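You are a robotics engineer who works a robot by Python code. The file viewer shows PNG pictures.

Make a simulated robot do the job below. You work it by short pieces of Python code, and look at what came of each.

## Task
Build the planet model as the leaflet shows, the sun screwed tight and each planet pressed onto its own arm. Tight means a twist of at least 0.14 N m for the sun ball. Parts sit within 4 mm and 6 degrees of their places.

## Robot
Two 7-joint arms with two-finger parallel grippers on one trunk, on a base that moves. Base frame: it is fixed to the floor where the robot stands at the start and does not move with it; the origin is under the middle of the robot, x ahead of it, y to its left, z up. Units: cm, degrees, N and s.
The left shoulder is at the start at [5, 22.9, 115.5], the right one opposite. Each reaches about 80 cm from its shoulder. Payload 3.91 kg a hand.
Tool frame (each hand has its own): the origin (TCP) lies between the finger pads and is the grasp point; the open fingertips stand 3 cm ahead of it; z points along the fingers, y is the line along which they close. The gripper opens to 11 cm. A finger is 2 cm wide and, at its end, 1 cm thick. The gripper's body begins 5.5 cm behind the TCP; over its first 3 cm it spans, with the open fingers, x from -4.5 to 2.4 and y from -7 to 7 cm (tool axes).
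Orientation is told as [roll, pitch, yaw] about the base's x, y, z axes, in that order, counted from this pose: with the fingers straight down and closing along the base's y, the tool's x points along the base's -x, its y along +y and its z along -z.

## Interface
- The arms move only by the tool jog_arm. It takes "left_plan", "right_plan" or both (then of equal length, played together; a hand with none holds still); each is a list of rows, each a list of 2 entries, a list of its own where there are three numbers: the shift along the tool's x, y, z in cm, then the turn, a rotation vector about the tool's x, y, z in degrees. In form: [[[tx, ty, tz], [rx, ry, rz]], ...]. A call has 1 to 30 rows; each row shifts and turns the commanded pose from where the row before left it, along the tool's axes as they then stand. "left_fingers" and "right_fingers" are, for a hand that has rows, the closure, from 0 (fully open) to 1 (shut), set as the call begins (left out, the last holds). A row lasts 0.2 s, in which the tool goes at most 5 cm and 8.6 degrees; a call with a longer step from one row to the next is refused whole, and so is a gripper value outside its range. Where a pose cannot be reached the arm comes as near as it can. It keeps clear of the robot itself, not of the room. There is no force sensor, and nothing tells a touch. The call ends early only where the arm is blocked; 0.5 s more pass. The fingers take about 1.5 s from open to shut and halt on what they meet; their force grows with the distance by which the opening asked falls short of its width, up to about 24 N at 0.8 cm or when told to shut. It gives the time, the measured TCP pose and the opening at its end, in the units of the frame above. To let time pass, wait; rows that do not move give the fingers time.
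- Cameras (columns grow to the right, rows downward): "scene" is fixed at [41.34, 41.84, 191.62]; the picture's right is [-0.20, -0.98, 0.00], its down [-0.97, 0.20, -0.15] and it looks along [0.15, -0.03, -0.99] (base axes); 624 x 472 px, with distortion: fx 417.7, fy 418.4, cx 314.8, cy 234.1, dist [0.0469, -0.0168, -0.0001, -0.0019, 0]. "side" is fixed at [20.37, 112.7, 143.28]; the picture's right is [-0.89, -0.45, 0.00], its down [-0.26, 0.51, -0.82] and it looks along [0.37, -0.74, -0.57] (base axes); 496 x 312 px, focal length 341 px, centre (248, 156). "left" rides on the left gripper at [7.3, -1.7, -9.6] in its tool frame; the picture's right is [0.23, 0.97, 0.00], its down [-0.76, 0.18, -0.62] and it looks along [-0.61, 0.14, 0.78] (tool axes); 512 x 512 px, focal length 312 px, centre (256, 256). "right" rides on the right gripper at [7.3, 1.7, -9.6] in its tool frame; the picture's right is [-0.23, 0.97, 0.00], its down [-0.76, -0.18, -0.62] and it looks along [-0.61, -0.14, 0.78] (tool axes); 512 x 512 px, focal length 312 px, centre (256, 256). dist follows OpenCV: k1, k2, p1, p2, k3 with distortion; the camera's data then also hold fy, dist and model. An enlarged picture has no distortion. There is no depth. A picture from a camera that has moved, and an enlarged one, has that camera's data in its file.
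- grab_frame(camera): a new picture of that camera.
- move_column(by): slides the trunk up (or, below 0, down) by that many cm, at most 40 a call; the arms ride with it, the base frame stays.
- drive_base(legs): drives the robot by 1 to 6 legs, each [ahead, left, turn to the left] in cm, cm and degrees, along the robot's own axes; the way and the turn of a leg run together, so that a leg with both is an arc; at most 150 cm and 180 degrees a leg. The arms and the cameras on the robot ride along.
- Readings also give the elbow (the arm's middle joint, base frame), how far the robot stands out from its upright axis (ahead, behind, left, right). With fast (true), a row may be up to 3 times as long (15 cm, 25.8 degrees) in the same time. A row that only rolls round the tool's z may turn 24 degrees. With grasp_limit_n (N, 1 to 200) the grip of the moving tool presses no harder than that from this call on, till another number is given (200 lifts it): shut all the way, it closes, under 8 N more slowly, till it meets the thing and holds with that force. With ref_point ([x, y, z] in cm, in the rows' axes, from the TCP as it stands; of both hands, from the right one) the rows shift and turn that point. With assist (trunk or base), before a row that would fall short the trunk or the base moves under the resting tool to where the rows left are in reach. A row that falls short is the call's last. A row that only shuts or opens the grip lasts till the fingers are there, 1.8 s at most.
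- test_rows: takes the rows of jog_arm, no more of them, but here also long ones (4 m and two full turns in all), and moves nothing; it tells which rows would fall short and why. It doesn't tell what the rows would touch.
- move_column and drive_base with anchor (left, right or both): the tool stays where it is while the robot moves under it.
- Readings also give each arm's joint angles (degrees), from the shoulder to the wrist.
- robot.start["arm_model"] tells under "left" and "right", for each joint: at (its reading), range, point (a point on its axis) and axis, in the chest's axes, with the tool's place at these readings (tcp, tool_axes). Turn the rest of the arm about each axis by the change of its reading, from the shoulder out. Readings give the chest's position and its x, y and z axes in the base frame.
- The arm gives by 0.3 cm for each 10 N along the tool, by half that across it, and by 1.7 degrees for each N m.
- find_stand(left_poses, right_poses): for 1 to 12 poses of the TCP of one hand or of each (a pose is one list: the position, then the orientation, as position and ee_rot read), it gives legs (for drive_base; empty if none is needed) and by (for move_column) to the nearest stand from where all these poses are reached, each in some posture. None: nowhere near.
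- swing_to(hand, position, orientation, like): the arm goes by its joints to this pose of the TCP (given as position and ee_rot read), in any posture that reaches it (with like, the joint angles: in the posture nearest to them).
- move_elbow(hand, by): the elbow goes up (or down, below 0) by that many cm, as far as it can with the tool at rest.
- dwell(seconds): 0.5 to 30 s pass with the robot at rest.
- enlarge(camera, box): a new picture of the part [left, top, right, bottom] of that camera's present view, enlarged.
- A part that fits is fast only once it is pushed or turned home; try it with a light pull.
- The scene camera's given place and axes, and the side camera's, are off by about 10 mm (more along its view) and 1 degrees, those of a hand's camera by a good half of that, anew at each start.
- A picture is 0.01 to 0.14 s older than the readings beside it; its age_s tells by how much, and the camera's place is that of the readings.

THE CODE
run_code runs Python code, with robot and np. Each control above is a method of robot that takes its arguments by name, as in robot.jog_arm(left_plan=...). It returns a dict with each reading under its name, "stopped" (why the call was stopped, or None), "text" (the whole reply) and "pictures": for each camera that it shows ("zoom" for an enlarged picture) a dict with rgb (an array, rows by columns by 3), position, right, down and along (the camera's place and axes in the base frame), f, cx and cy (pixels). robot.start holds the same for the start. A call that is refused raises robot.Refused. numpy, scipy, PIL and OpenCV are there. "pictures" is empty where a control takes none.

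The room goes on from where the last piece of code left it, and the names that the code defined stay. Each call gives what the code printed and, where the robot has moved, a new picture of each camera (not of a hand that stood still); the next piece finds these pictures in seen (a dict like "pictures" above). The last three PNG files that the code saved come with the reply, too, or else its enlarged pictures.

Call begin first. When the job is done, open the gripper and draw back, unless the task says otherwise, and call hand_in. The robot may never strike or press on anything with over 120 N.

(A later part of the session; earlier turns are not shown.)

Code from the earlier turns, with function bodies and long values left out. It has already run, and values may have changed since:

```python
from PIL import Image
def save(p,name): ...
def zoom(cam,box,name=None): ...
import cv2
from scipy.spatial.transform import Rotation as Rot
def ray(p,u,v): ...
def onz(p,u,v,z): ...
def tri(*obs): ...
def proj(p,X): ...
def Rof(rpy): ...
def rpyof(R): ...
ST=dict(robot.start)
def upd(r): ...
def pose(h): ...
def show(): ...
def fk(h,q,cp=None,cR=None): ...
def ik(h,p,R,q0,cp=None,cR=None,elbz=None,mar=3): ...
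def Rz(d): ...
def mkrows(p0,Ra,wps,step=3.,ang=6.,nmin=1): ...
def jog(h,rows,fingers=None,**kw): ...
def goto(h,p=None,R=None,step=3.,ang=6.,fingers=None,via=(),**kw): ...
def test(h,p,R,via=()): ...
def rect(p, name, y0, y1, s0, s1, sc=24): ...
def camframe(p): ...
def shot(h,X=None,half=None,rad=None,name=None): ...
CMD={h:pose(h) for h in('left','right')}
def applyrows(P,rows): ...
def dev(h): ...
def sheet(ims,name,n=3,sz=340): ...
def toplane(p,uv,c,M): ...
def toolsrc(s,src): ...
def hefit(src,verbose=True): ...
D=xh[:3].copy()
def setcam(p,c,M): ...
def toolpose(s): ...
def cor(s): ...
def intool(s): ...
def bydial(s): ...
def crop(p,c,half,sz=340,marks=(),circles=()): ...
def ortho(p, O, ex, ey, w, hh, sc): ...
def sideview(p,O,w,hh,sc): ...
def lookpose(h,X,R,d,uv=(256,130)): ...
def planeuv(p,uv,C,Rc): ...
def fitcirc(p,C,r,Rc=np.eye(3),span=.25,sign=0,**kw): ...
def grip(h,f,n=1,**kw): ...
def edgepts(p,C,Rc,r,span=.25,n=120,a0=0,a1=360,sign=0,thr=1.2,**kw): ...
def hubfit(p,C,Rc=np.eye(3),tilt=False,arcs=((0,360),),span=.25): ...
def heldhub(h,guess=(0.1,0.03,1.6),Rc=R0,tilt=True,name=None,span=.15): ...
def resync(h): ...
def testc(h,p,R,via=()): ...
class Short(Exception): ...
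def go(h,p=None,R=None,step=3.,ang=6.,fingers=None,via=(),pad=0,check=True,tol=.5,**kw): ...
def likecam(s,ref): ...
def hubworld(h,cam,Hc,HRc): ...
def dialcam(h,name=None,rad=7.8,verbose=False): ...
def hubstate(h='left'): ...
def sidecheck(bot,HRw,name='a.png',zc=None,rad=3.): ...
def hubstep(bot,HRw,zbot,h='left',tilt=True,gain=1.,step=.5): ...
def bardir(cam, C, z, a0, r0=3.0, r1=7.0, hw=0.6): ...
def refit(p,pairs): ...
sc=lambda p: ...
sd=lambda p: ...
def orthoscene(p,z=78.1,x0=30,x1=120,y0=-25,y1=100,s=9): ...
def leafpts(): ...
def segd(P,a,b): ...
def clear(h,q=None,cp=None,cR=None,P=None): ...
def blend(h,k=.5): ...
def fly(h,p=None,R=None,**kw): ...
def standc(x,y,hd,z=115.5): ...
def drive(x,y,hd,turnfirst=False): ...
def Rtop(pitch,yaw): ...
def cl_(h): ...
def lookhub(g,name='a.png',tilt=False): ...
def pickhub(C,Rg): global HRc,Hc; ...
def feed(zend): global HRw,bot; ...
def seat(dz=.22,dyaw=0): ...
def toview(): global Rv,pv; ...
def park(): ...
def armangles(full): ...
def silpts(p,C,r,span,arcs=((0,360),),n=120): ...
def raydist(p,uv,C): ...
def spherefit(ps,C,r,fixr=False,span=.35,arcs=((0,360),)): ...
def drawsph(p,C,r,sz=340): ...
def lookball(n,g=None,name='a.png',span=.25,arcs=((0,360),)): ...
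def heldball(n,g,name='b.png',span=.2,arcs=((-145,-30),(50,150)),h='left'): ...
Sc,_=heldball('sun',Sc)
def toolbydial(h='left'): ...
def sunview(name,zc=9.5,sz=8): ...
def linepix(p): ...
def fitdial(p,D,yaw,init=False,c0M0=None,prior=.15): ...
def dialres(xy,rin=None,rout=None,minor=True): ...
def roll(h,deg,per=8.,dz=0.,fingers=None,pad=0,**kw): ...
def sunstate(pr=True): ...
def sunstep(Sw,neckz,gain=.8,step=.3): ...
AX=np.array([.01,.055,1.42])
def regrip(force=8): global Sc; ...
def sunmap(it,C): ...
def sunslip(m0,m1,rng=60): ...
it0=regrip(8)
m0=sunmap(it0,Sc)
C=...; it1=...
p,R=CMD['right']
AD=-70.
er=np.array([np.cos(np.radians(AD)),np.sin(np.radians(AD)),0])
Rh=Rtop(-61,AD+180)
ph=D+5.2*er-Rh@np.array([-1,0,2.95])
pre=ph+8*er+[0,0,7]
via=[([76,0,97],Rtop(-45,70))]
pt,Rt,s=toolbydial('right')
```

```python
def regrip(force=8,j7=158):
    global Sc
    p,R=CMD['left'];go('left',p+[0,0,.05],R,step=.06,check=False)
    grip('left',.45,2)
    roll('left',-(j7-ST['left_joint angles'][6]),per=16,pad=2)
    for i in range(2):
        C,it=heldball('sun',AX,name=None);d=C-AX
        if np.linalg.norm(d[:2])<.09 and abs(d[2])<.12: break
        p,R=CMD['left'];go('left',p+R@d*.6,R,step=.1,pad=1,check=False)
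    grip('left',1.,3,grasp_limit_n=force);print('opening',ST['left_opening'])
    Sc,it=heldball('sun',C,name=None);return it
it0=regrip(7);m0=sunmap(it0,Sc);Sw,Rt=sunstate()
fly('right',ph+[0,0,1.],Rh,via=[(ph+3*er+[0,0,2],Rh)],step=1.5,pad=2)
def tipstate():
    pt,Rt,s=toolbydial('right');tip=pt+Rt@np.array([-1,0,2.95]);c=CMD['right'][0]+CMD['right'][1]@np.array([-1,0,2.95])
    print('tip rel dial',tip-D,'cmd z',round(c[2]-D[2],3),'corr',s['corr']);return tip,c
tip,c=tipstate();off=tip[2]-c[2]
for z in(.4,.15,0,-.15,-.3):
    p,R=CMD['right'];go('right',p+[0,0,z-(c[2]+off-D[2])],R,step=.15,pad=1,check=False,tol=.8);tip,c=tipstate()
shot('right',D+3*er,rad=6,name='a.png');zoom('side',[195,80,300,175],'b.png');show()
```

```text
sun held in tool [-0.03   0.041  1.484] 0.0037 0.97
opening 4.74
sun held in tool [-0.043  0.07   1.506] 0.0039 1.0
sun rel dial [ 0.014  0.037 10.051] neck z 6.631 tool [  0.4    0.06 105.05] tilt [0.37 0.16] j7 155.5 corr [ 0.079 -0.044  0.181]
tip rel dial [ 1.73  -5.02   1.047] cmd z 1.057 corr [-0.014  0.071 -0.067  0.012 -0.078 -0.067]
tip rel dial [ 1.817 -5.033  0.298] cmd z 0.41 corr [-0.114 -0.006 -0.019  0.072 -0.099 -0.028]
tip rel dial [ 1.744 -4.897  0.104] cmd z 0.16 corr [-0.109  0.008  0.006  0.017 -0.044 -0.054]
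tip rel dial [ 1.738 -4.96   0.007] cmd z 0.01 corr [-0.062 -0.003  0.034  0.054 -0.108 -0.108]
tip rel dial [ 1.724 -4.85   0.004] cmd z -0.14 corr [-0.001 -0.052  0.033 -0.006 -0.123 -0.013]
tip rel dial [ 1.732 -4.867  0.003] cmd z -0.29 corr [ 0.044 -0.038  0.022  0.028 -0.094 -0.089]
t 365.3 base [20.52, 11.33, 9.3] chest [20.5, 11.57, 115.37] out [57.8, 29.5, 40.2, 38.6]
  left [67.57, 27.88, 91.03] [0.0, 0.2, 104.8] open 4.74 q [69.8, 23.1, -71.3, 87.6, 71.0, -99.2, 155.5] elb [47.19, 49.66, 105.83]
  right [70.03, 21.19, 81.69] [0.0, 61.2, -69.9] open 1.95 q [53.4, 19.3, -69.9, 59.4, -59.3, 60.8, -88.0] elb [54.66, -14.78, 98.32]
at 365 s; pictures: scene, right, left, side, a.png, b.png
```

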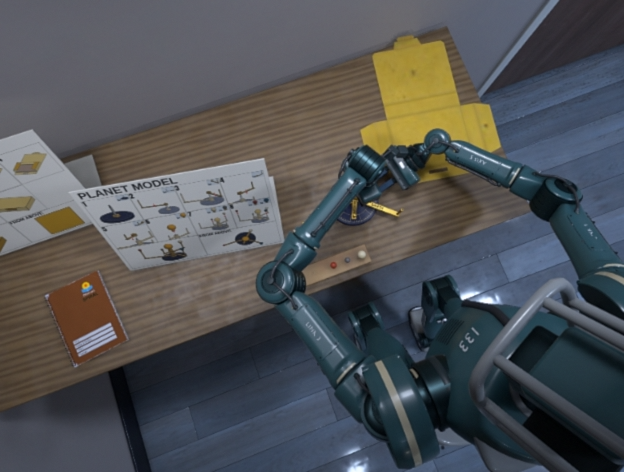

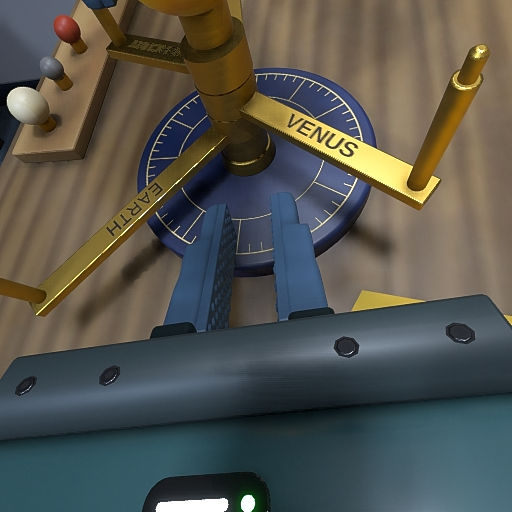

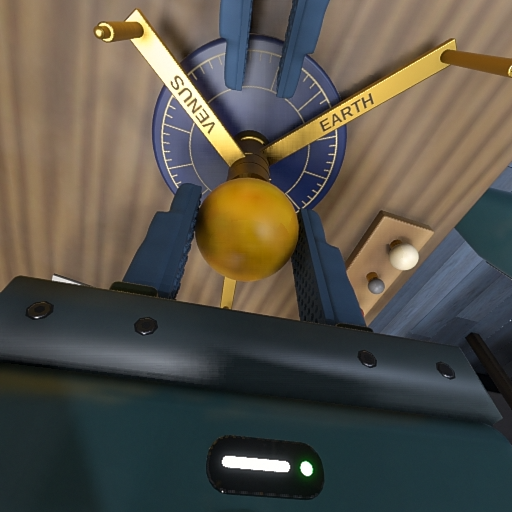

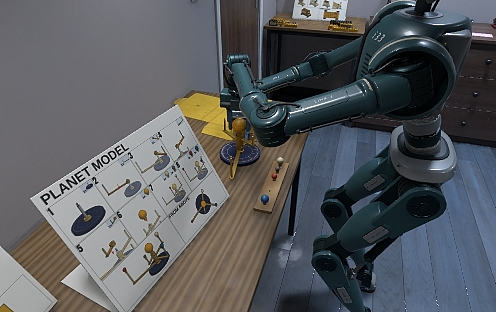

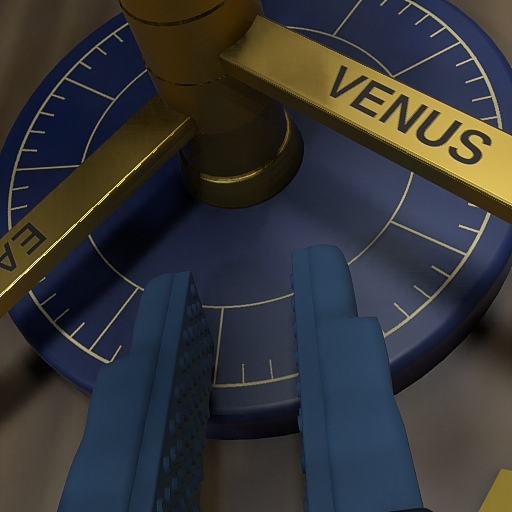

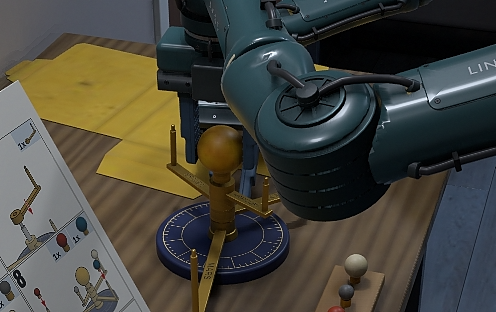

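```python
def mon():
    pt,Rt,sl=toolbydial();C,it=heldball_q(Sc);Sw=pt+Rt@C
    sl_=sunslip(m0,sunmap(it,C));sr=dialcam('right')
    ye=np.degrees(Rot.from_matrix(Rt@CMD['left'][1].T).as_rotvec())[2]
    print('neck z',round(Sw[2]-D[2]-3.42,3),'xy',(Sw-D)[:2],'slip',float(sl_[0]),float(sl_[1]),'yaw',round(rpyof(Rt)[2],2),'yaw err',round(ye,2),'j7',ST['left_joint angles'][6],'base(R)',sr['corr'][[0,1,5]],'C',C)
    return sl_[0],sr['corr'][5],it
import io,contextlib
def heldball_q(g,n='sun',**kw):
    with contextlib.redirect_stdout(io.StringIO()): return heldball(n,g,name=None,**kw)
mon()
for i in range(7):
    roll('left',45,per=6,dz=.0125,pad=1);sl_,by,it1=mon()
    if abs(sl_)>3 or abs(by)>1: break
shot('right',D+[0,0,5.5],rad=4,name='a.png');
```

```text
neck z 6.633 xy [0.006 0.026] slip 0.0 0.98 yaw 105.03 yaw err 0.02 j7 155.5 base(R) [ 0.044 -0.038 -0.089] C [-0.043  0.067  1.506]
neck z 6.633 xy [0.033 0.049] slip -0.5 0.96 yaw 60.22 yaw err 0.21 j7 111.5 base(R) [ 0.043 -0.038 -0.041] C [-0.041  0.069  1.499]
neck z 6.614 xy [0.032 0.052] slip -0.5 0.96 yaw 15.11 yaw err 0.11 j7 67.1 base(R) [ 0.042 -0.038 -0.032] C [-0.047  0.071  1.515]
neck z 6.59 xy [0.011 0.002] slip 0.5 0.94 yaw -29.64 yaw err 0.35 j7 22.5 base(R) [ 0.044 -0.042 -0.083] C [-0.053  0.07   1.516]
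neck z 6.6 xy [-0.003 -0.021] slip -0.5 0.98 yaw -74.89 yaw err 0.1 j7 -22.5 base(R) [ 0.045 -0.041 -0.077] C [-0.04   0.076  1.498]
neck z 6.573 xy [-0.043 -0.062] slip -0.5 0.97 yaw -119.97 yaw err 0.03 j7 -67.3 base(R) [ 0.045 -0.038 -0.066] C [-0.048  0.073  1.517]
neck z 6.572 xy [-0.049 -0.046] slip -1.0 0.91 yaw -164.28 yaw err 0.71 j7 -111.3 base(R) [ 0.043 -0.039 -0.042] C [-0.041  0.071  1.515]
neck z 6.564 xy [-0.004 -0.02 ] slip 0.0 0.87 yaw 150.08 yaw err 0.07 j7 -156.7 base(R) [ 0.042 -0.039 -0.033] C [-0.032  0.066  1.516]
at 379 s; pictures: scene, left, side, a.png
```

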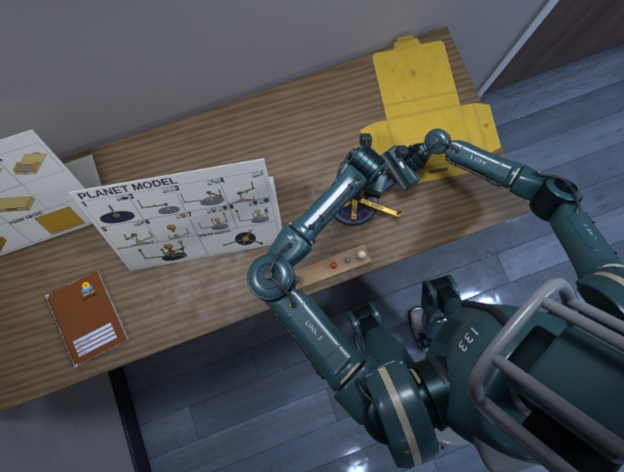

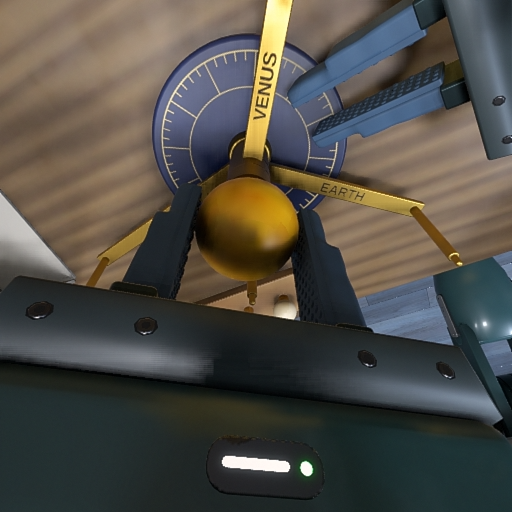

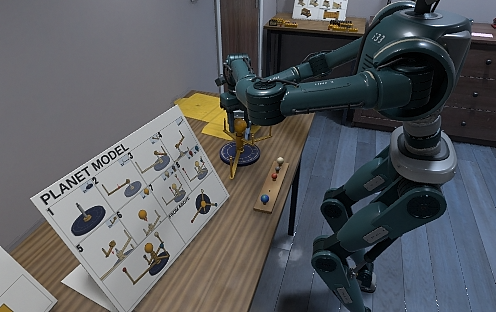

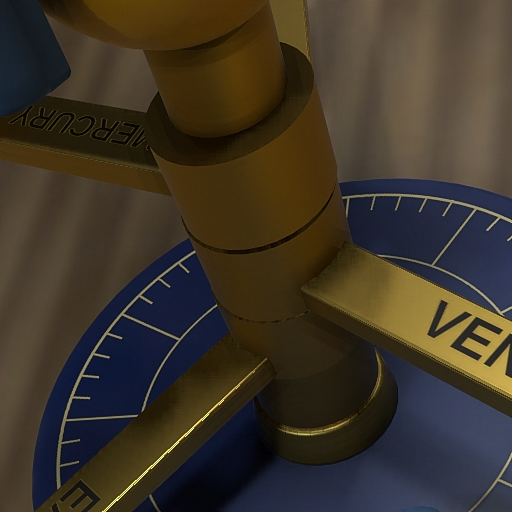

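```python
it0=regrip(7);m0=sunmap(it0,Sc);mon()
for i in range(19):
    roll('left',15,per=4,dz=.004,pad=1);sl_,by,it1=mon()
    if abs(sl_)>3 or abs(by)>1: break
shot('right',D+[0,0,5.5],rad=4,name='a.png');
```

```text
sun held in tool [-0.015 -0.053  1.734] 0.003 0.99
sun held in tool [0.04  0.06  1.551] 0.0035 0.99
!! go off by [-0.106  0.09   0.487] [ 0.138  0.127 -0.107] ngles: [53.3, 19.1, -69.9, 59.0, -59.2, 60.9, -88.3]
right_elbow: [54.44, -14.72, 98.39]
left joints allow a turn about the tool's z of: [330.0, -20.0]
trunk travel left (down, up): [-37.5, 12.8]
robot x, y, heading: [20.51, 11.33, 9.3]
stands out: [57.8, 29.5, 40.3, 38.5]
chest position: [20.48, 11.39, 115.65]
chest axes: [[0.9865, 0.1641, 0.0006], [-0.1641, 0.9865, 0.0], [-0.0006, -0.0001, 1.0]]
t 385.4 base [20.51, 11.33, 9.3] chest [20.48, 11.39, 115.65] out [57.8, 29.5, 40.3, 38.5]
  left [67.48, 28.08, 91.03] [0.2, -0.1, 104.6] open 6.0 q [69.9, 23.3, -72.0, 87.6, 71.2, -98.6, 155.2] elb [47.18, 49.51, 106.35]
  right [70.01, 21.19, 81.69] [0.0, 61.2, -69.9] open 1.95 q [53.3, 19.1, -69.9, 59.0, -59.2, 60.9, -88.3] elb [54.44, -14.72, 98.39]
Traceback (most recent call last):
  File "code75", line 1, in <module>
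    it0=regrip(7);m0=sunmap(it0,Sc);mon()
  File "code73", line 9, in regrip
    p,R=CMD['left'];go('left',p+R@d*.6,R,step=.1,pad=1,check=False)
                    ~~^^^^^^^^^^^^^^^^^^^^^^^^^^^^^^^^^^^^^^^^^^^^^
  File "code25", line 15, in go
    print('!! go off by',e,a,r['text'][-400:]); show(); raise Short('off')
                                                        ^^^^^^^^^^^^^^^^^^
Short: off
at 385 s; pictures: scene, left, side, 1016_zoom.png, 1019_zoom.png
```

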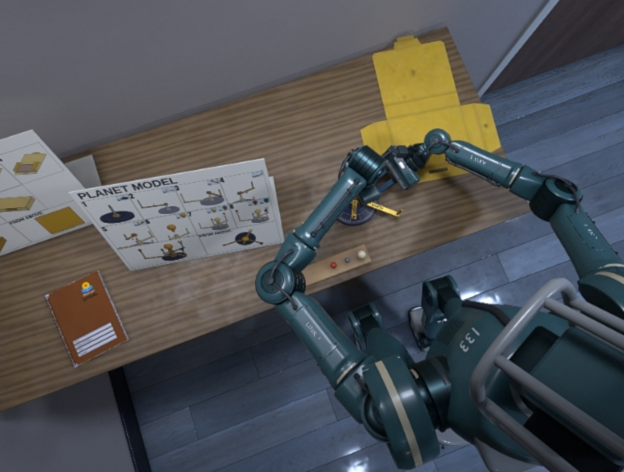

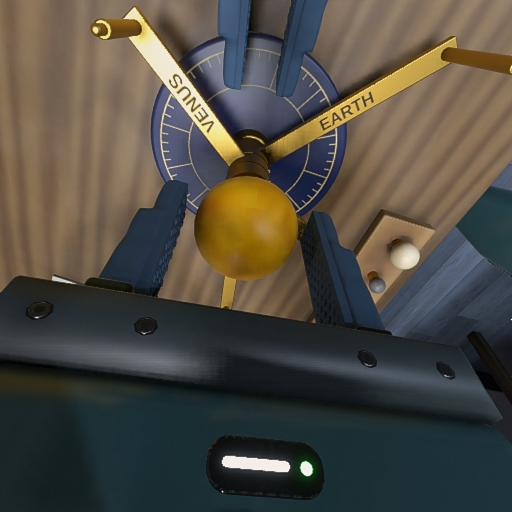

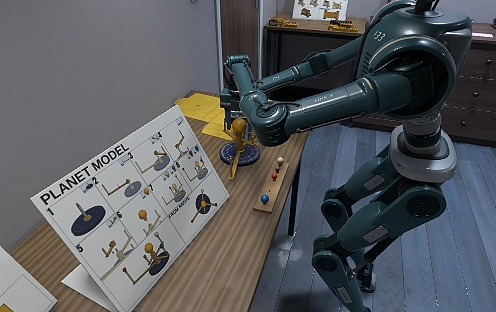

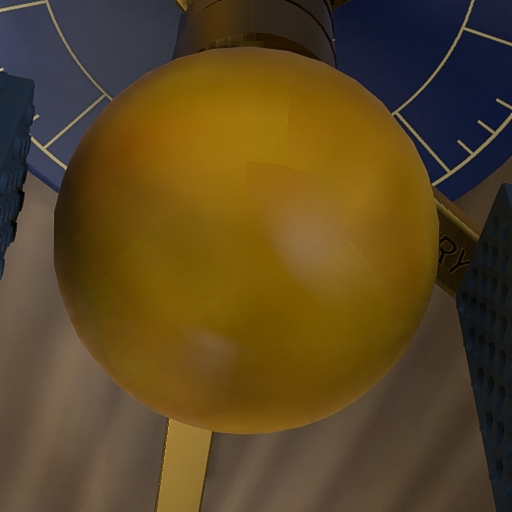

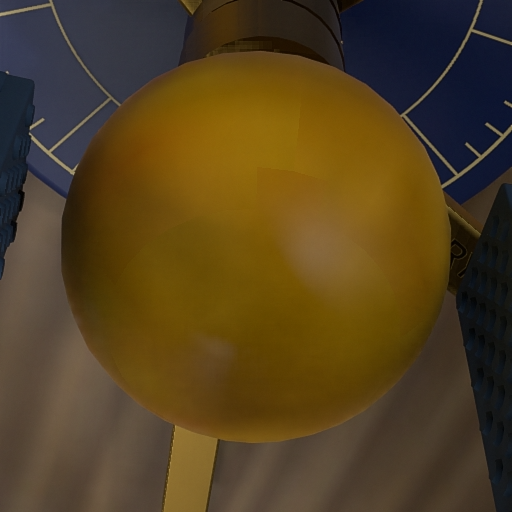

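```python
zoom('side',[205,75,275,140],'b.png')
p,R=CMD['left'];go('left',p+[0,0,.6],R,step=.2,check=False,pad=1,tol=1);print(dev('left'))
roll('left',60,per=8,pad=2);print(dev('left'));tipstate()
for i in range(3):
    C,it=heldball('sun',AX+[0,0,.2],name=None,span=.35);d=C-AX-[0,0,.1]
    if np.linalg.norm(d[:2])<.08 and abs(d[2])<.1: break
    p,R=CMD['left'];go('left',p+R@d*.7,R,step=.1,pad=1,check=False);print(dev('left'))
zoom('side',[205,75,275,140],'c.png');
```

```text
(array([-0.226, -0.07 ,  0.457]), array([ 0.138,  0.127, -0.107]))
(array([0.034, 0.04 , 0.307]), array([ 0.234, -0.093,  0.093]))
tip rel dial [ 1.703 -4.856  0.003] cmd z -0.29 corr [ 0.046 -0.04   0.015 -0.021 -0.102 -0.06 ]
sun held in tool [0.03  0.033 2.057] 0.0039 1.0
(array([-0.076, -0.089,  0.423]), array([ 0.163, -0.021,  0.293]))
sun held in tool [0.017 0.07  1.649] 0.003 0.99
(array([-0.035,  0.007,  0.413]), array([ 0.163, -0.021,  0.293]))
sun held in tool [-0.033  0.068  1.591] 0.0031 0.99
at 390 s; pictures: scene, left, side, b.png, c.png
```

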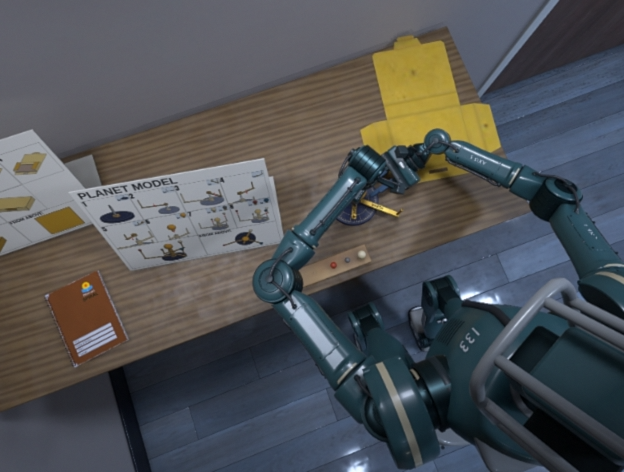

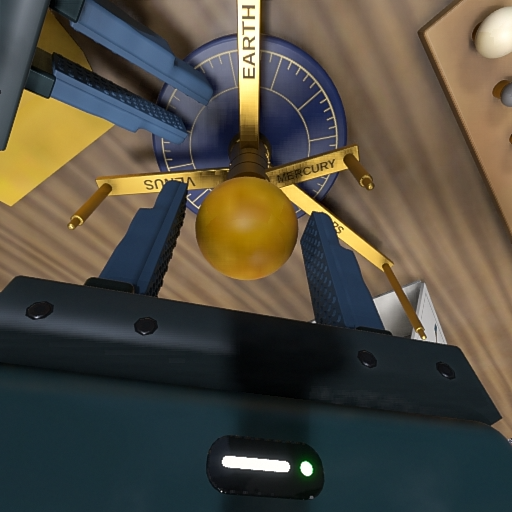

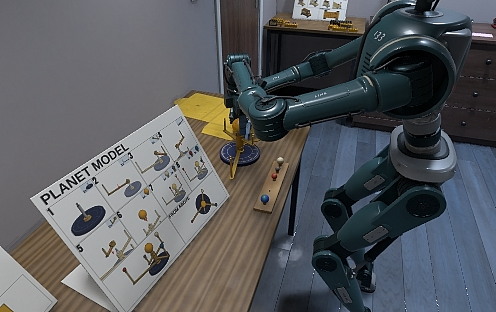

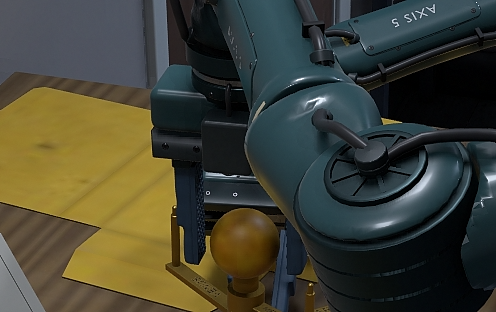

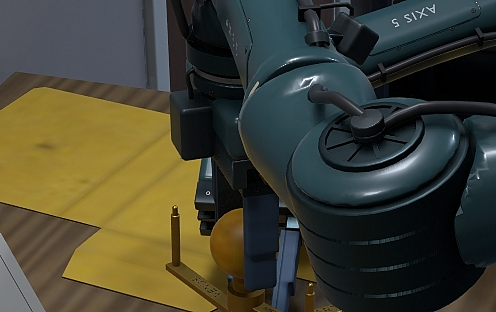

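```python
blend('left',.9)
grip('left',1.,3,grasp_limit_n=7);print('opening',ST['left_opening'])
Sc,it0=heldball('sun',C,name=None);m0=sunmap(it0,Sc);mon()
for i in range(15):
    roll('left',15,per=3,pad=1);sl_,by,it1=mon()
    if abs(sl_)>3 or abs(by)>1: break
shot('right',D+[0,0,5.5],rad=4,name='a.png');
```

```text
opening 4.65
sun held in tool [-0.003  0.071  1.619] 0.003 0.96
neck z 6.558 xy [0.04  0.056] slip 0.0 0.98 yaw 44.97 yaw err 0.04 j7 96.6 base(R) [ 0.045 -0.038 -0.06 ] C [-0.003  0.072  1.619]
neck z 6.543 xy [0.041 0.051] slip 0.0 0.97 yaw 30.0 yaw err 0.07 j7 81.5 base(R) [ 0.045 -0.038 -0.059] C [-0.009  0.07   1.605]
neck z 6.542 xy [0.028 0.05 ] slip 0.0 0.95 yaw 14.81 yaw err -0.12 j7 66.2 base(R) [ 0.047 -0.035 -0.057] C [-0.004  0.068  1.599]
neck z 6.528 xy [0.017 0.032] slip -0.5 0.9 yaw 0.05 yaw err 0.12 j7 51.9 base(R) [ 0.049 -0.04  -0.065] C [-0.01   0.068  1.603]
neck z 6.514 xy [0.016 0.02 ] slip -0.5 0.7 yaw -15.04 yaw err 0.03 j7 37.1 base(R) [ 0.049 -0.04  -0.068] C [-0.013  0.073  1.61 ]
neck z 6.523 xy [0.019 0.008] slip 0.5 0.85 yaw -30.07 yaw err 0.0 j7 21.8 base(R) [ 0.044 -0.037 -0.027] C [-0.01   0.064  1.598]
neck z 6.514 xy [ 0.006 -0.001] slip 0.5 0.88 yaw -45.11 yaw err -0.04 j7 7.1 base(R) [ 0.053 -0.034 -0.07 ] C [-0.012  0.069  1.6  ]
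neck z 6.523 xy [-0.004 -0.017] slip 0.5 0.89 yaw -60.08 yaw err -0.01 j7 -7.8 base(R) [ 0.046 -0.039 -0.055] C [-0.007  0.069  1.589]
neck z 6.529 xy [-0.001 -0.026] slip 0.0 0.9 yaw -75.27 yaw err -0.2 j7 -23.1 base(R) [ 0.049 -0.041 -0.065] C [0.    0.067 1.579]
neck z 6.531 xy [-0.018 -0.032] slip 0.0 0.9 yaw -90.19 yaw err -0.12 j7 -37.9 base(R) [ 0.037 -0.042 -0.008] C [0.001 0.061 1.576]
neck z 6.512 xy [-0.018 -0.054] slip 0.0 0.88 yaw -105.23 yaw err -0.16 j7 -52.8 base(R) [ 0.037 -0.035  0.006] C [-0.01   0.072  1.594]
neck z 6.507 xy [-0.031 -0.052] slip 0.0 0.86 yaw -119.97 yaw err 0.1 j7 -67.6 base(R) [ 0.038 -0.038 -0.003] C [-0.016  0.069  1.606]
neck z 6.509 xy [-0.041 -0.05 ] slip 0.0 0.87 yaw -135.15 yaw err -0.08 j7 -82.5 base(R) [ 0.037 -0.039 -0.002] C [-0.014  0.074  1.601]
neck z 6.501 xy [-0.047 -0.057] slip 0.5 0.86 yaw -150.16 yaw err -0.09 j7 -97.2 base(R) [ 0.045 -0.037 -0.021] C [-0.017  0.067  1.605]
neck z 6.5 xy [-0.039 -0.048] slip 0.0 0.75 yaw -165.01 yaw err 0.06 j7 -112.0 base(R) [ 0.043 -0.037 -0.026] C [-0.015  0.068  1.602]
neck z 6.497 xy [-0.041 -0.032] slip 0.5 0.76 yaw 179.81 yaw err -0.12 j7 -127.0 base(R) [ 0.042 -0.036 -0.017] C [-0.014  0.069  1.597]
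at 412 s; pictures: scene, left, side, a.png
```

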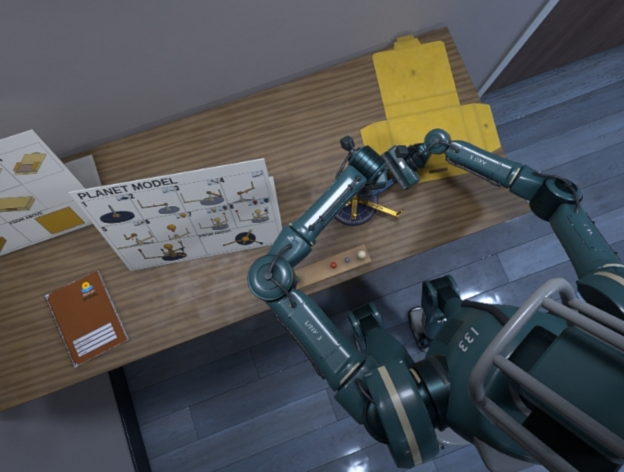

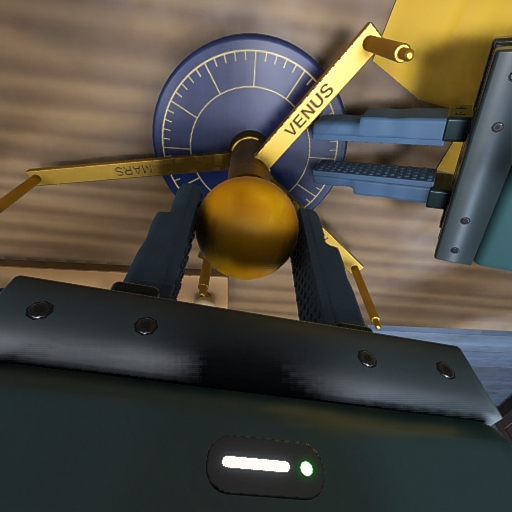

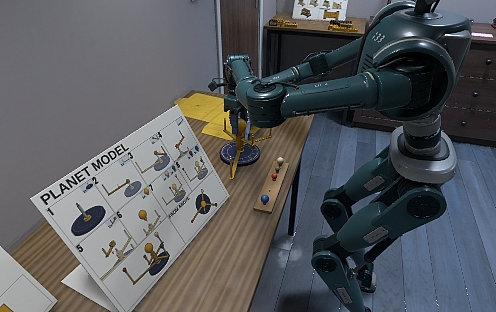

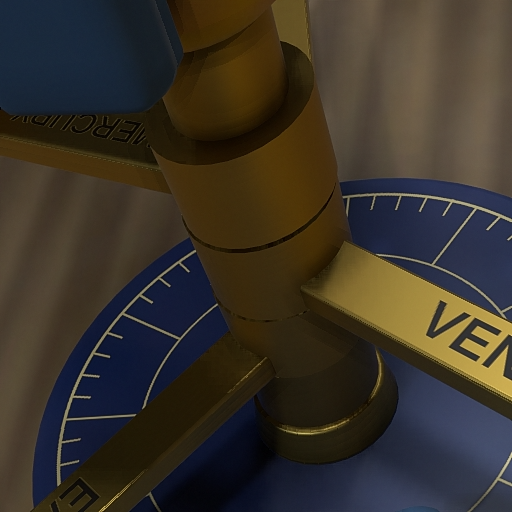

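```python
def regrip(force=8,j7=100):
    global Sc
    grip('left',.45,2)
    roll('left',-(j7-ST['left_joint angles'][6]),per=16,pad=2);blend('left',.7)
    for i in range(2):
        C,it=heldball('sun',AX+[0,0,.15],name=None,span=.3);d=C-AX-[0,0,.15]
        if np.linalg.norm(d[:2])<.09 and abs(d[2])<.15: break
        p,R=CMD['left'];go('left',p+R@d*.6,R,step=.1,pad=1,check=False,tol=.8)
    grip('left',1.,5,grasp_limit_n=force);print('opening',ST['left_opening'])
    Sc,it=heldball('sun',C,name=None);return it
it0=regrip(7);m0=sunmap(it0,Sc);mon()
for i in range(20):
    roll('left',12,per=3,pad=1);sl_,by,it1=mon()
    if abs(sl_)>2.5 or abs(by)>1: break
shot('right',D+[0,0,5.5],rad=4,name='a.png');print(ST['left_opening'])
```

```text
sun held in tool [-0.064  0.052  1.63 ] 0.0029 1.0
opening 4.71
sun held in tool [-0.03   0.07   1.712] 0.0033 0.99
neck z 6.491 xy [0.051 0.067] slip 0.0 0.99 yaw 46.95 yaw err 0.1 j7 98.5 base(R) [ 0.05  -0.047 -0.056] C [-0.029  0.07   1.713]
neck z 6.486 xy [0.042 0.048] slip 0.0 0.98 yaw 35.03 yaw err 0.18 j7 86.7 base(R) [ 0.047 -0.041 -0.056] C [-0.03   0.07   1.705]
neck z 6.474 xy [0.043 0.048] slip 0.0 0.97 yaw 22.92 yaw err 0.07 j7 74.8 base(R) [-0.04  -0.027 -0.075] C [-0.034  0.072  1.714]
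neck z 6.477 xy [0.035 0.044] slip 0.0 0.96 yaw 10.87 yaw err 0.02 j7 62.8 base(R) [-0.045 -0.033 -0.076] C [-0.031  0.07   1.708]
neck z 6.464 xy [0.019 0.028] slip 0.0 0.95 yaw -1.06 yaw err 0.09 j7 50.9 base(R) [-0.045 -0.034 -0.025] C [-0.034  0.068  1.709]
neck z 6.452 xy [0.02 0.02] slip 0.5 0.79 yaw -13.17 yaw err -0.02 j7 39.0 base(R) [-0.048 -0.027 -0.023] C [-0.038  0.07   1.716]
neck z 6.452 xy [0.01  0.013] slip 0.0 0.91 yaw -24.96 yaw err 0.18 j7 27.3 base(R) [-0.044 -0.033 -0.079] C [-0.038  0.069  1.711]
neck z 6.454 xy [0.004 0.006] slip -0.5 0.91 yaw -37.18 yaw err -0.04 j7 15.0 base(R) [-0.042 -0.037 -0.066] C [-0.038  0.068  1.696]
neck z 6.45 xy [ 0.004 -0.013] slip -0.5 0.92 yaw -48.91 yaw err 0.23 j7 3.4 base(R) [-0.042 -0.036 -0.067] C [-0.039  0.073  1.698]
neck z 6.458 xy [ 0.001 -0.022] slip 0.0 0.92 yaw -60.93 yaw err 0.22 j7 -8.5 base(R) [-0.043 -0.032 -0.064] C [-0.035  0.069  1.689]
neck z 6.458 xy [-0.009 -0.026] slip 0.0 0.93 yaw -72.98 yaw err 0.17 j7 -20.5 base(R) [-0.047 -0.037 -0.03 ] C [-0.031  0.072  1.686]
neck z 6.457 xy [-0.008 -0.024] slip 0.0 0.93 yaw -85.12 yaw err 0.03 j7 -32.7 base(R) [-0.043 -0.035 -0.069] C [-0.03   0.073  1.685]
neck z 6.462 xy [-0.016 -0.036] slip 0.0 0.92 yaw -96.95 yaw err 0.19 j7 -44.6 base(R) [-0.041 -0.031 -0.063] C [-0.028  0.068  1.678]
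neck z 6.449 xy [-0.033 -0.059] slip -0.5 0.93 yaw -109.15 yaw err 0.0 j7 -56.6 base(R) [-0.039 -0.037 -0.054] C [-0.037  0.073  1.691]
neck z 6.441 xy [-0.037 -0.055] slip -0.5 0.92 yaw -121.04 yaw err 0.11 j7 -68.6 base(R) [-0.039 -0.037 -0.06 ] C [-0.038  0.068  1.696]
neck z 6.444 xy [-0.041 -0.043] slip -0.5 0.92 yaw -132.96 yaw err 0.19 j7 -80.3 base(R) [ 0.057  0.004 -0.025] C [-0.036  0.071  1.691]
neck z 6.442 xy [-0.039 -0.044] slip -0.5 0.92 yaw -145.02 yaw err 0.13 j7 -92.0 base(R) [ 0.067  0.009 -0.067] C [-0.036  0.07   1.693]
neck z 6.436 xy [-0.042 -0.05 ] slip 0.0 0.92 yaw -157.02 yaw err 0.13 j7 -104.0 base(R) [ 0.058  0.007 -0.065] C [-0.035  0.069  1.7  ]
neck z 6.433 xy [-0.05  -0.045] slip 0.5 0.81 yaw -169.08 yaw err 0.07 j7 -116.0 base(R) [ 0.056  0.006 -0.046] C [-0.035  0.068  1.7  ]
neck z 6.428 xy [-0.045 -0.037] slip 0.5 0.84 yaw 178.9 yaw err 0.04 j7 -128.1 base(R) [ 0.058  0.007 -0.058] C [-0.033  0.066  1.697]
neck z 6.43 xy [-0.024 -0.028] slip 0.5 0.82 yaw 166.97 yaw err 0.12 j7 -140.1 base(R) [ 0.064  0.009 -0.046] C [-0.029  0.068  1.689]
4.71
at 441 s; pictures: scene, left, side, a.png
```

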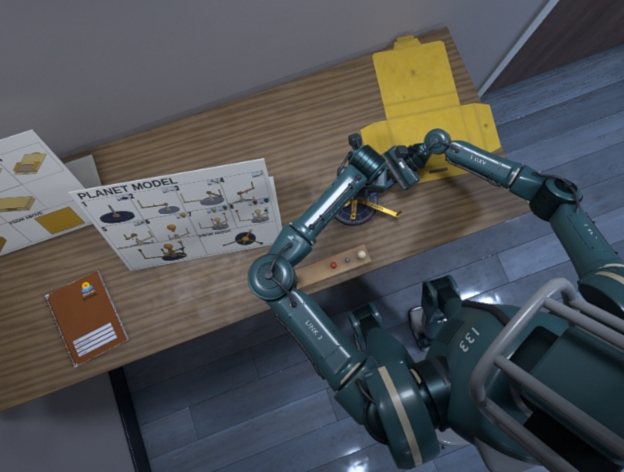

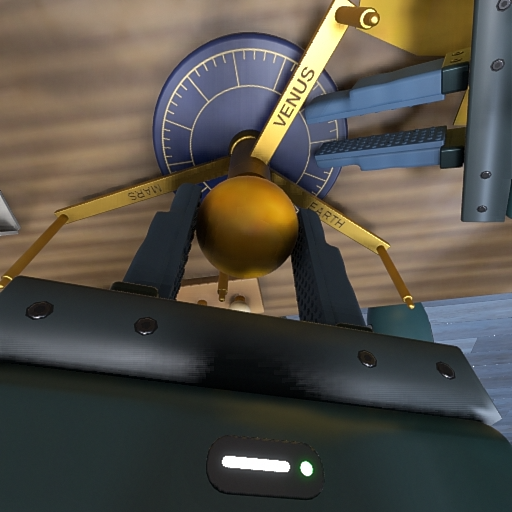

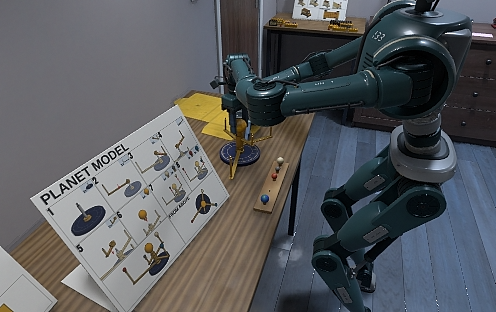

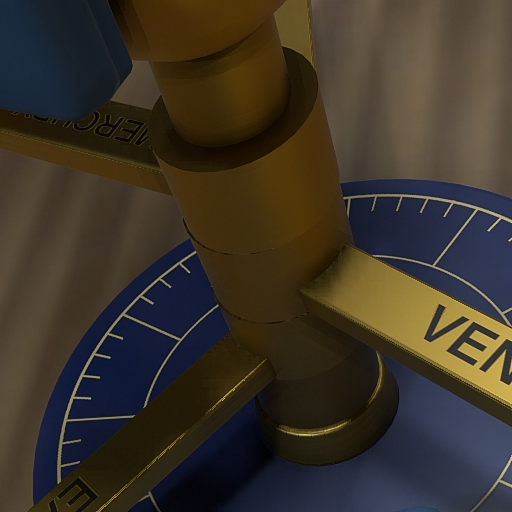

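```python
ref=shot('right',name='b.png')
it0=regrip(7);m0=sunmap(it0,Sc);mon()
for i in range(28):
    roll('left',8,per=2,pad=1);sl_,by,it1=mon()
    if abs(sl_)>2.5 or abs(by)>1: break
    now=shot('right');df=np.abs(now['rgb'][20:80,90:175].astype(int)-ref['rgb'][20:80,90:175]).mean()
shot('right',D+[0,0,5.5],rad=4,name='a.png');print(ST['left_opening'])
```

```text
sun held in tool [-0.006  0.108  1.674] 0.0042 0.97
opening 4.74
sun held in tool [-0.012  0.072  1.729] 0.0036 0.97
neck z 6.425 xy [0.035 0.053] slip 0.0 0.99 yaw 46.89 yaw err 0.07 j7 98.4 base(R) [ 0.067  0.005 -0.054] C [-0.011  0.073  1.727]
neck z 6.422 xy [0.04  0.054] slip 0.0 0.99 yaw 39.06 yaw err 0.24 j7 90.5 base(R) [ 0.064  0.007 -0.041] C [-0.016  0.07   1.719]
neck z 6.415 xy [0.054 0.055] slip -1.0 0.99 yaw 31.02 yaw err 0.2 j7 82.5 base(R) [ 0.065  0.008 -0.047] C [-0.014  0.074  1.723]
neck z 6.413 xy [0.046 0.049] slip -8.5 0.99 yaw 23.28 yaw err 0.46 j7 74.9 base(R) [0.059 0.008 0.005] C [0.008 0.079 1.729]
4.74
at 451 s; pictures: scene, left, side, b.png, a.png
```

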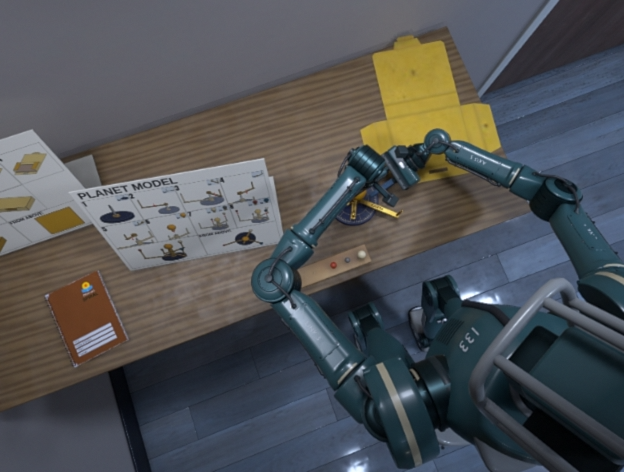

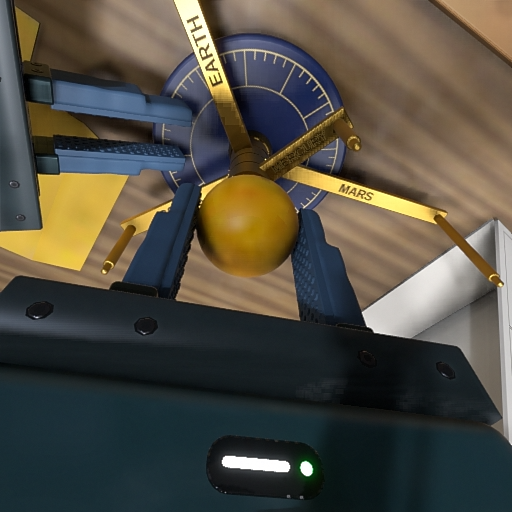

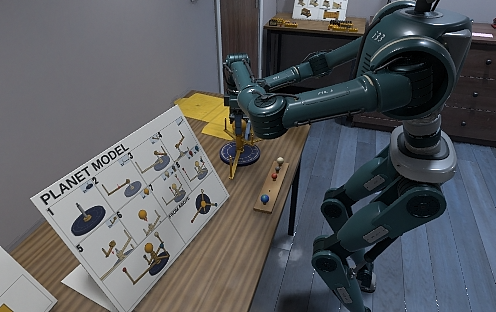

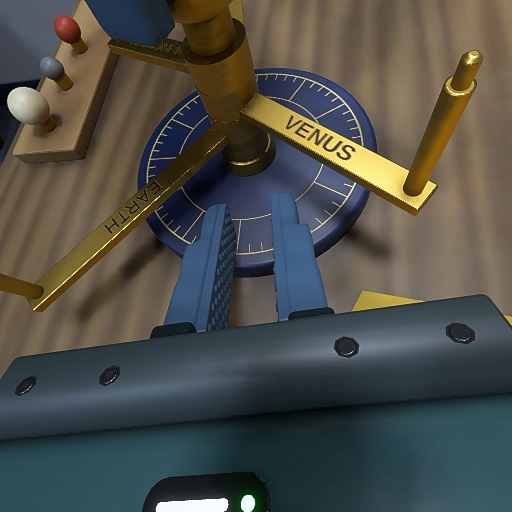

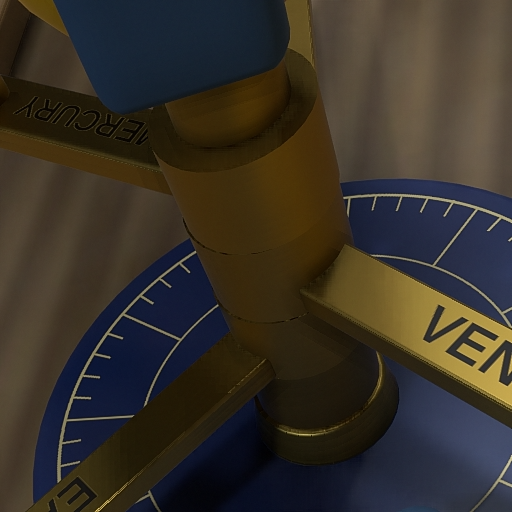

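```python
for i in range(3):
    roll('left',3,per=1,pad=1);sl_,by,it1=mon()
grip('left',1.,5,grasp_limit_n=11);print('opening',ST['left_opening'])
Sc,it0=heldball('sun',Sc,name=None);m0=sunmap(it0,Sc);mon()
for i in range(5):
    roll('left',3,per=1,pad=1);sl_,by,it1=mon()
    if abs(by)>1: break
shot('right',D+[0,0,5.5],rad=4,name='a.png');print(ST['left_opening'])
```

```text
neck z 6.411 xy [0.037 0.053] slip -11.5 0.97 yaw 19.95 yaw err 0.14 j7 71.9 base(R) [ 0.06   0.004 -0.053] C [-0.053  0.081  1.73 ]
neck z 6.413 xy [0.034 0.047] slip -14.0 0.95 yaw 17.11 yaw err 0.29 j7 68.9 base(R) [ 0.068  0.004 -0.047] C [-0.07   0.072  1.704]
neck z 6.415 xy [0.037 0.049] slip -16.0 0.9 yaw 14.1 yaw err 0.28 j7 66.2 base(R) [ 0.059  0.01  -0.036] C [-0.077  0.075  1.687]
opening 4.63
sun held in tool [-0.077  0.073  1.687] 0.0032 0.99
neck z 6.416 xy [0.034 0.049] slip 0.0 0.99 yaw 13.97 yaw err 0.15 j7 65.9 base(R) [ 0.063  0.012 -0.038] C [-0.077  0.073  1.685]
neck z 6.413 xy [0.037 0.041] slip 0.0 0.99 yaw 11.56 yaw err 0.74 j7 63.3 base(R) [ 0.063  0.011 -0.036] C [-0.078  0.071  1.685]
neck z 6.415 xy [0.041 0.039] slip 0.0 0.98 yaw 8.48 yaw err 0.66 j7 60.4 base(R) [ 0.062  0.004 -0.025] C [-0.077  0.07   1.684]
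neck z 6.413 xy [0.032 0.043] slip 0.0 0.98 yaw 5.51 yaw err 0.69 j7 57.4 base(R) [0.056 0.005 0.034] C [-0.076  0.067  1.684]
neck z 6.411 xy [0.027 0.038] slip -2.0 0.98 yaw 2.74 yaw err 0.92 j7 54.5 base(R) [ 0.059  0.011 -0.009] C [-0.003  0.067  1.686]
neck z 6.403 xy [0.027 0.032] slip -5.0 0.97 yaw -0.5 yaw err 0.69 j7 51.4 base(R) [0.055 0.004 0.053] C [-0.013  0.069  1.7  ]
4.66
at 460 s; pictures: scene, left, side, a.png
```

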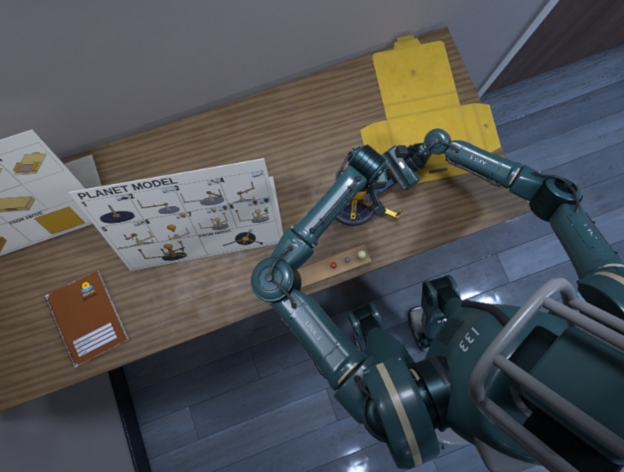

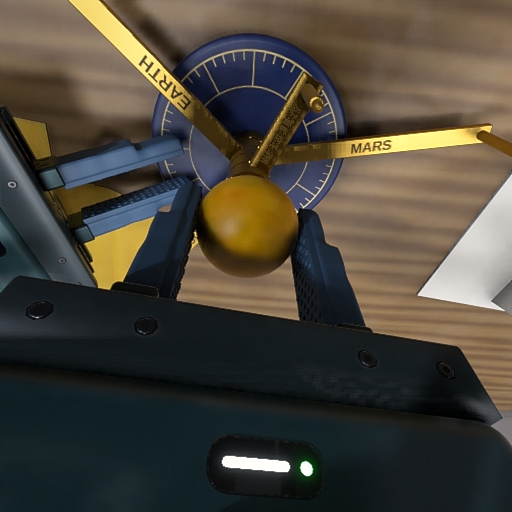

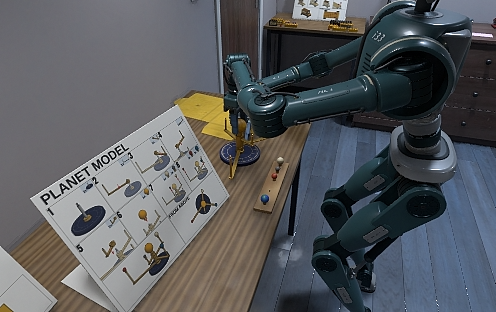

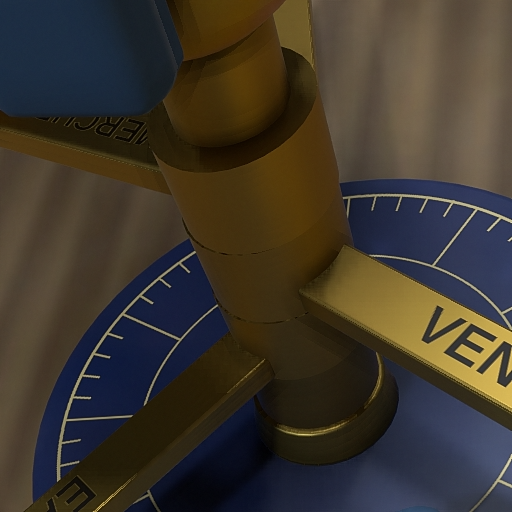

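```python
for i in range(2):
    roll('left',3,per=1,pad=1);sl_,by,it1=mon()
grip('left',.45,2)
pt,Rt,sl=toolbydial();print('yaw err after release',np.degrees(Rot.from_matrix(Rt@CMD['left'][1].T).as_rotvec())[2])
C,it=heldball('sun',Sc,name=None);print(sunslip(m0,sunmap(it,C)))
p,R=CMD['left'];fly('left',p+[0,0,8],R,step=1.5)
p,R=CMD['right'];go('right',p+[0,0,1.5],R,step=.3,check=False,tol=1)
fly('right',pre,Rh,via=[(ph+3*er+[0,0,2],Rh)],step=1.5)
cr=bydial(dialcam('right',verbose=True));cl=bydial(dialcam('left',verbose=True));full=likecam(shot('left'),cl)
shot('right',D+[0,0,6],rad=5,name='a.png');show()
```

```text
neck z 6.403 xy [0.016 0.033] slip -7.5 0.97 yaw -3.31 yaw err 0.87 j7 48.4 base(R) [0.05  0.011 0.059] C [0.006 0.069 1.727]
neck z 6.403 xy [0.022 0.025] slip -10.5 0.96 yaw -6.55 yaw err 0.63 j7 45.4 base(R) [0.062 0.005 0.024] C [0.081 0.07  1.748]
yaw err after release 0.09317056595534358
sun held in tool [0.016 0.105 1.707] 0.0028 1.0
(np.float64(-12.0), np.float64(0.97))
right dial fit 0.97 0.022 corr [ 0.049  0.02   0.015  0.115 -0.111  0.065]
left dial fit 0.95 0.022 corr [ 0.06  -0.05   0.106 -0.132 -0.079  0.152]
t 468.6 base [20.51, 11.33, 9.3] chest [20.51, 11.47, 115.54] out [59.6, 29.5, 40.4, 44.3]
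  left [67.7, 27.87, 98.96] [0.1, 0.2, -7.2] open 6.07 q [83.0, 24.0, -75.8, 87.9, 83.3, -101.3, 45.8] elb [48.68, 50.33, 112.47]
  right [72.84, 13.61, 88.61] [-0.3, 60.6, -70.2] open 1.98 q [58.2, 30.6, -66.6, 67.1, -56.5, 68.7, -83.8] elb [55.0, -20.39, 101.51]
at 469 s; pictures: scene, right, left, side, a.png
```

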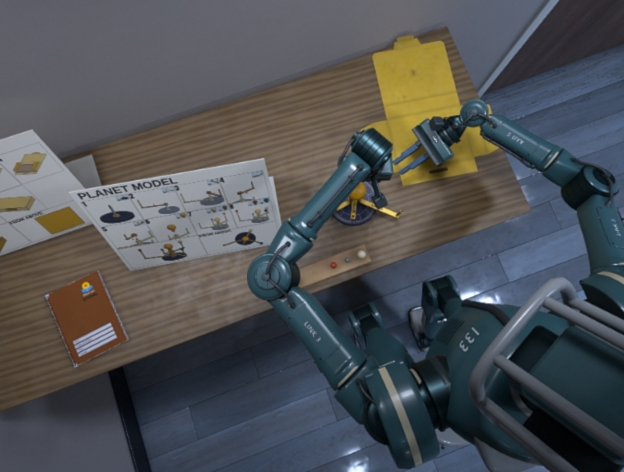

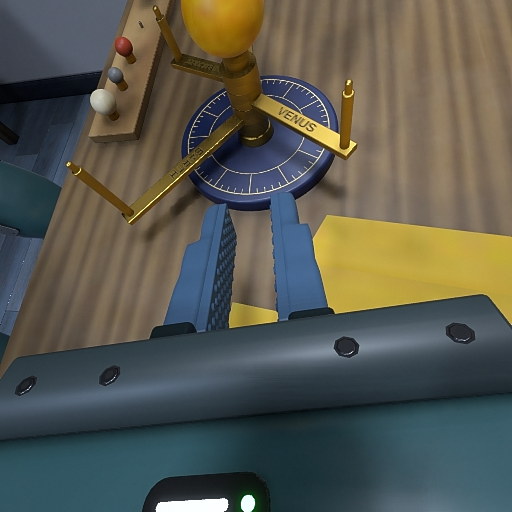

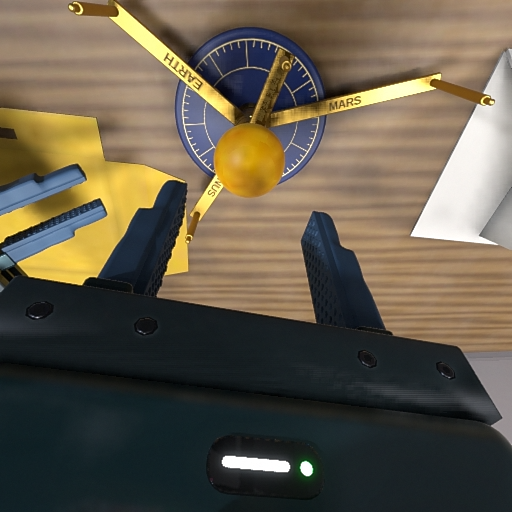

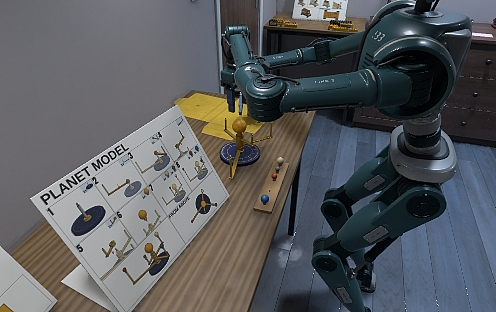

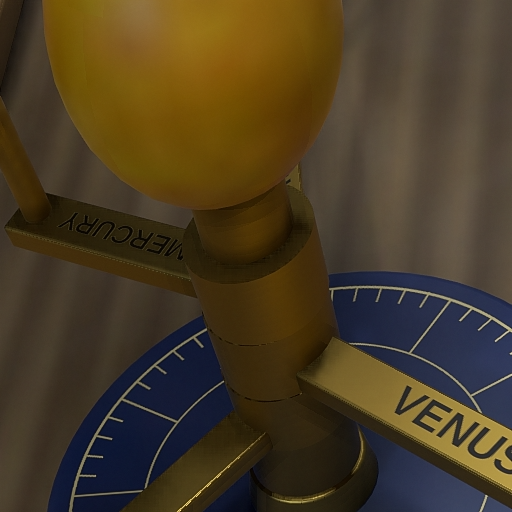

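```python
ARM=dict(mars=[15.5,109.,9.1],earth=[12.5,-122.,8.7],venus=[9.,-28.,9.1],mercury=[5.75,162.5,9.0])
PIN={n:D+np.array([r*np.cos(np.radians(a)),r*np.sin(np.radians(a)),z]) for n,(r,a,z) in ARM.items()}
def gridview(v,O,w=3.,hh=4.,s=110):
    im=sideview(v,O,w,hh,s).copy();W,H=im.shape[1],im.shape[0]
    cv2.line(im,(W//2,0),(W//2,H),(255,0,0),1);cv2.line(im,(0,H//2),(W,H//2),(255,0,0),1);return im
PL={n:likecam(shot('left',PIN[n],rad=2),cl) for n in PIN};PR={n:likecam(shot('right',PIN[n],rad=2),cr) for n in PIN}
sheet([crop(PL[n],proj(PL[n],PIN[n]),128,384,marks=[PIN[n]]) for n in PIN]+[crop(PR[n],proj(PR[n],PIN[n]),128,384,marks=[PIN[n]]) for n in PIN],'a.png',4,384)
print(armangles(full))
```

```text
[(np.float64(109.16), np.float64(1.2), np.float64(1.0)), (np.float64(-123.83), np.float64(1.22), np.float64(1.0)), (np.float64(-28.59), np.float64(1.28), np.float64(0.49)), (np.float64(162.59), np.float64(1.2), np.float64(1.0))]
at 469 s; pictures: a.png
```

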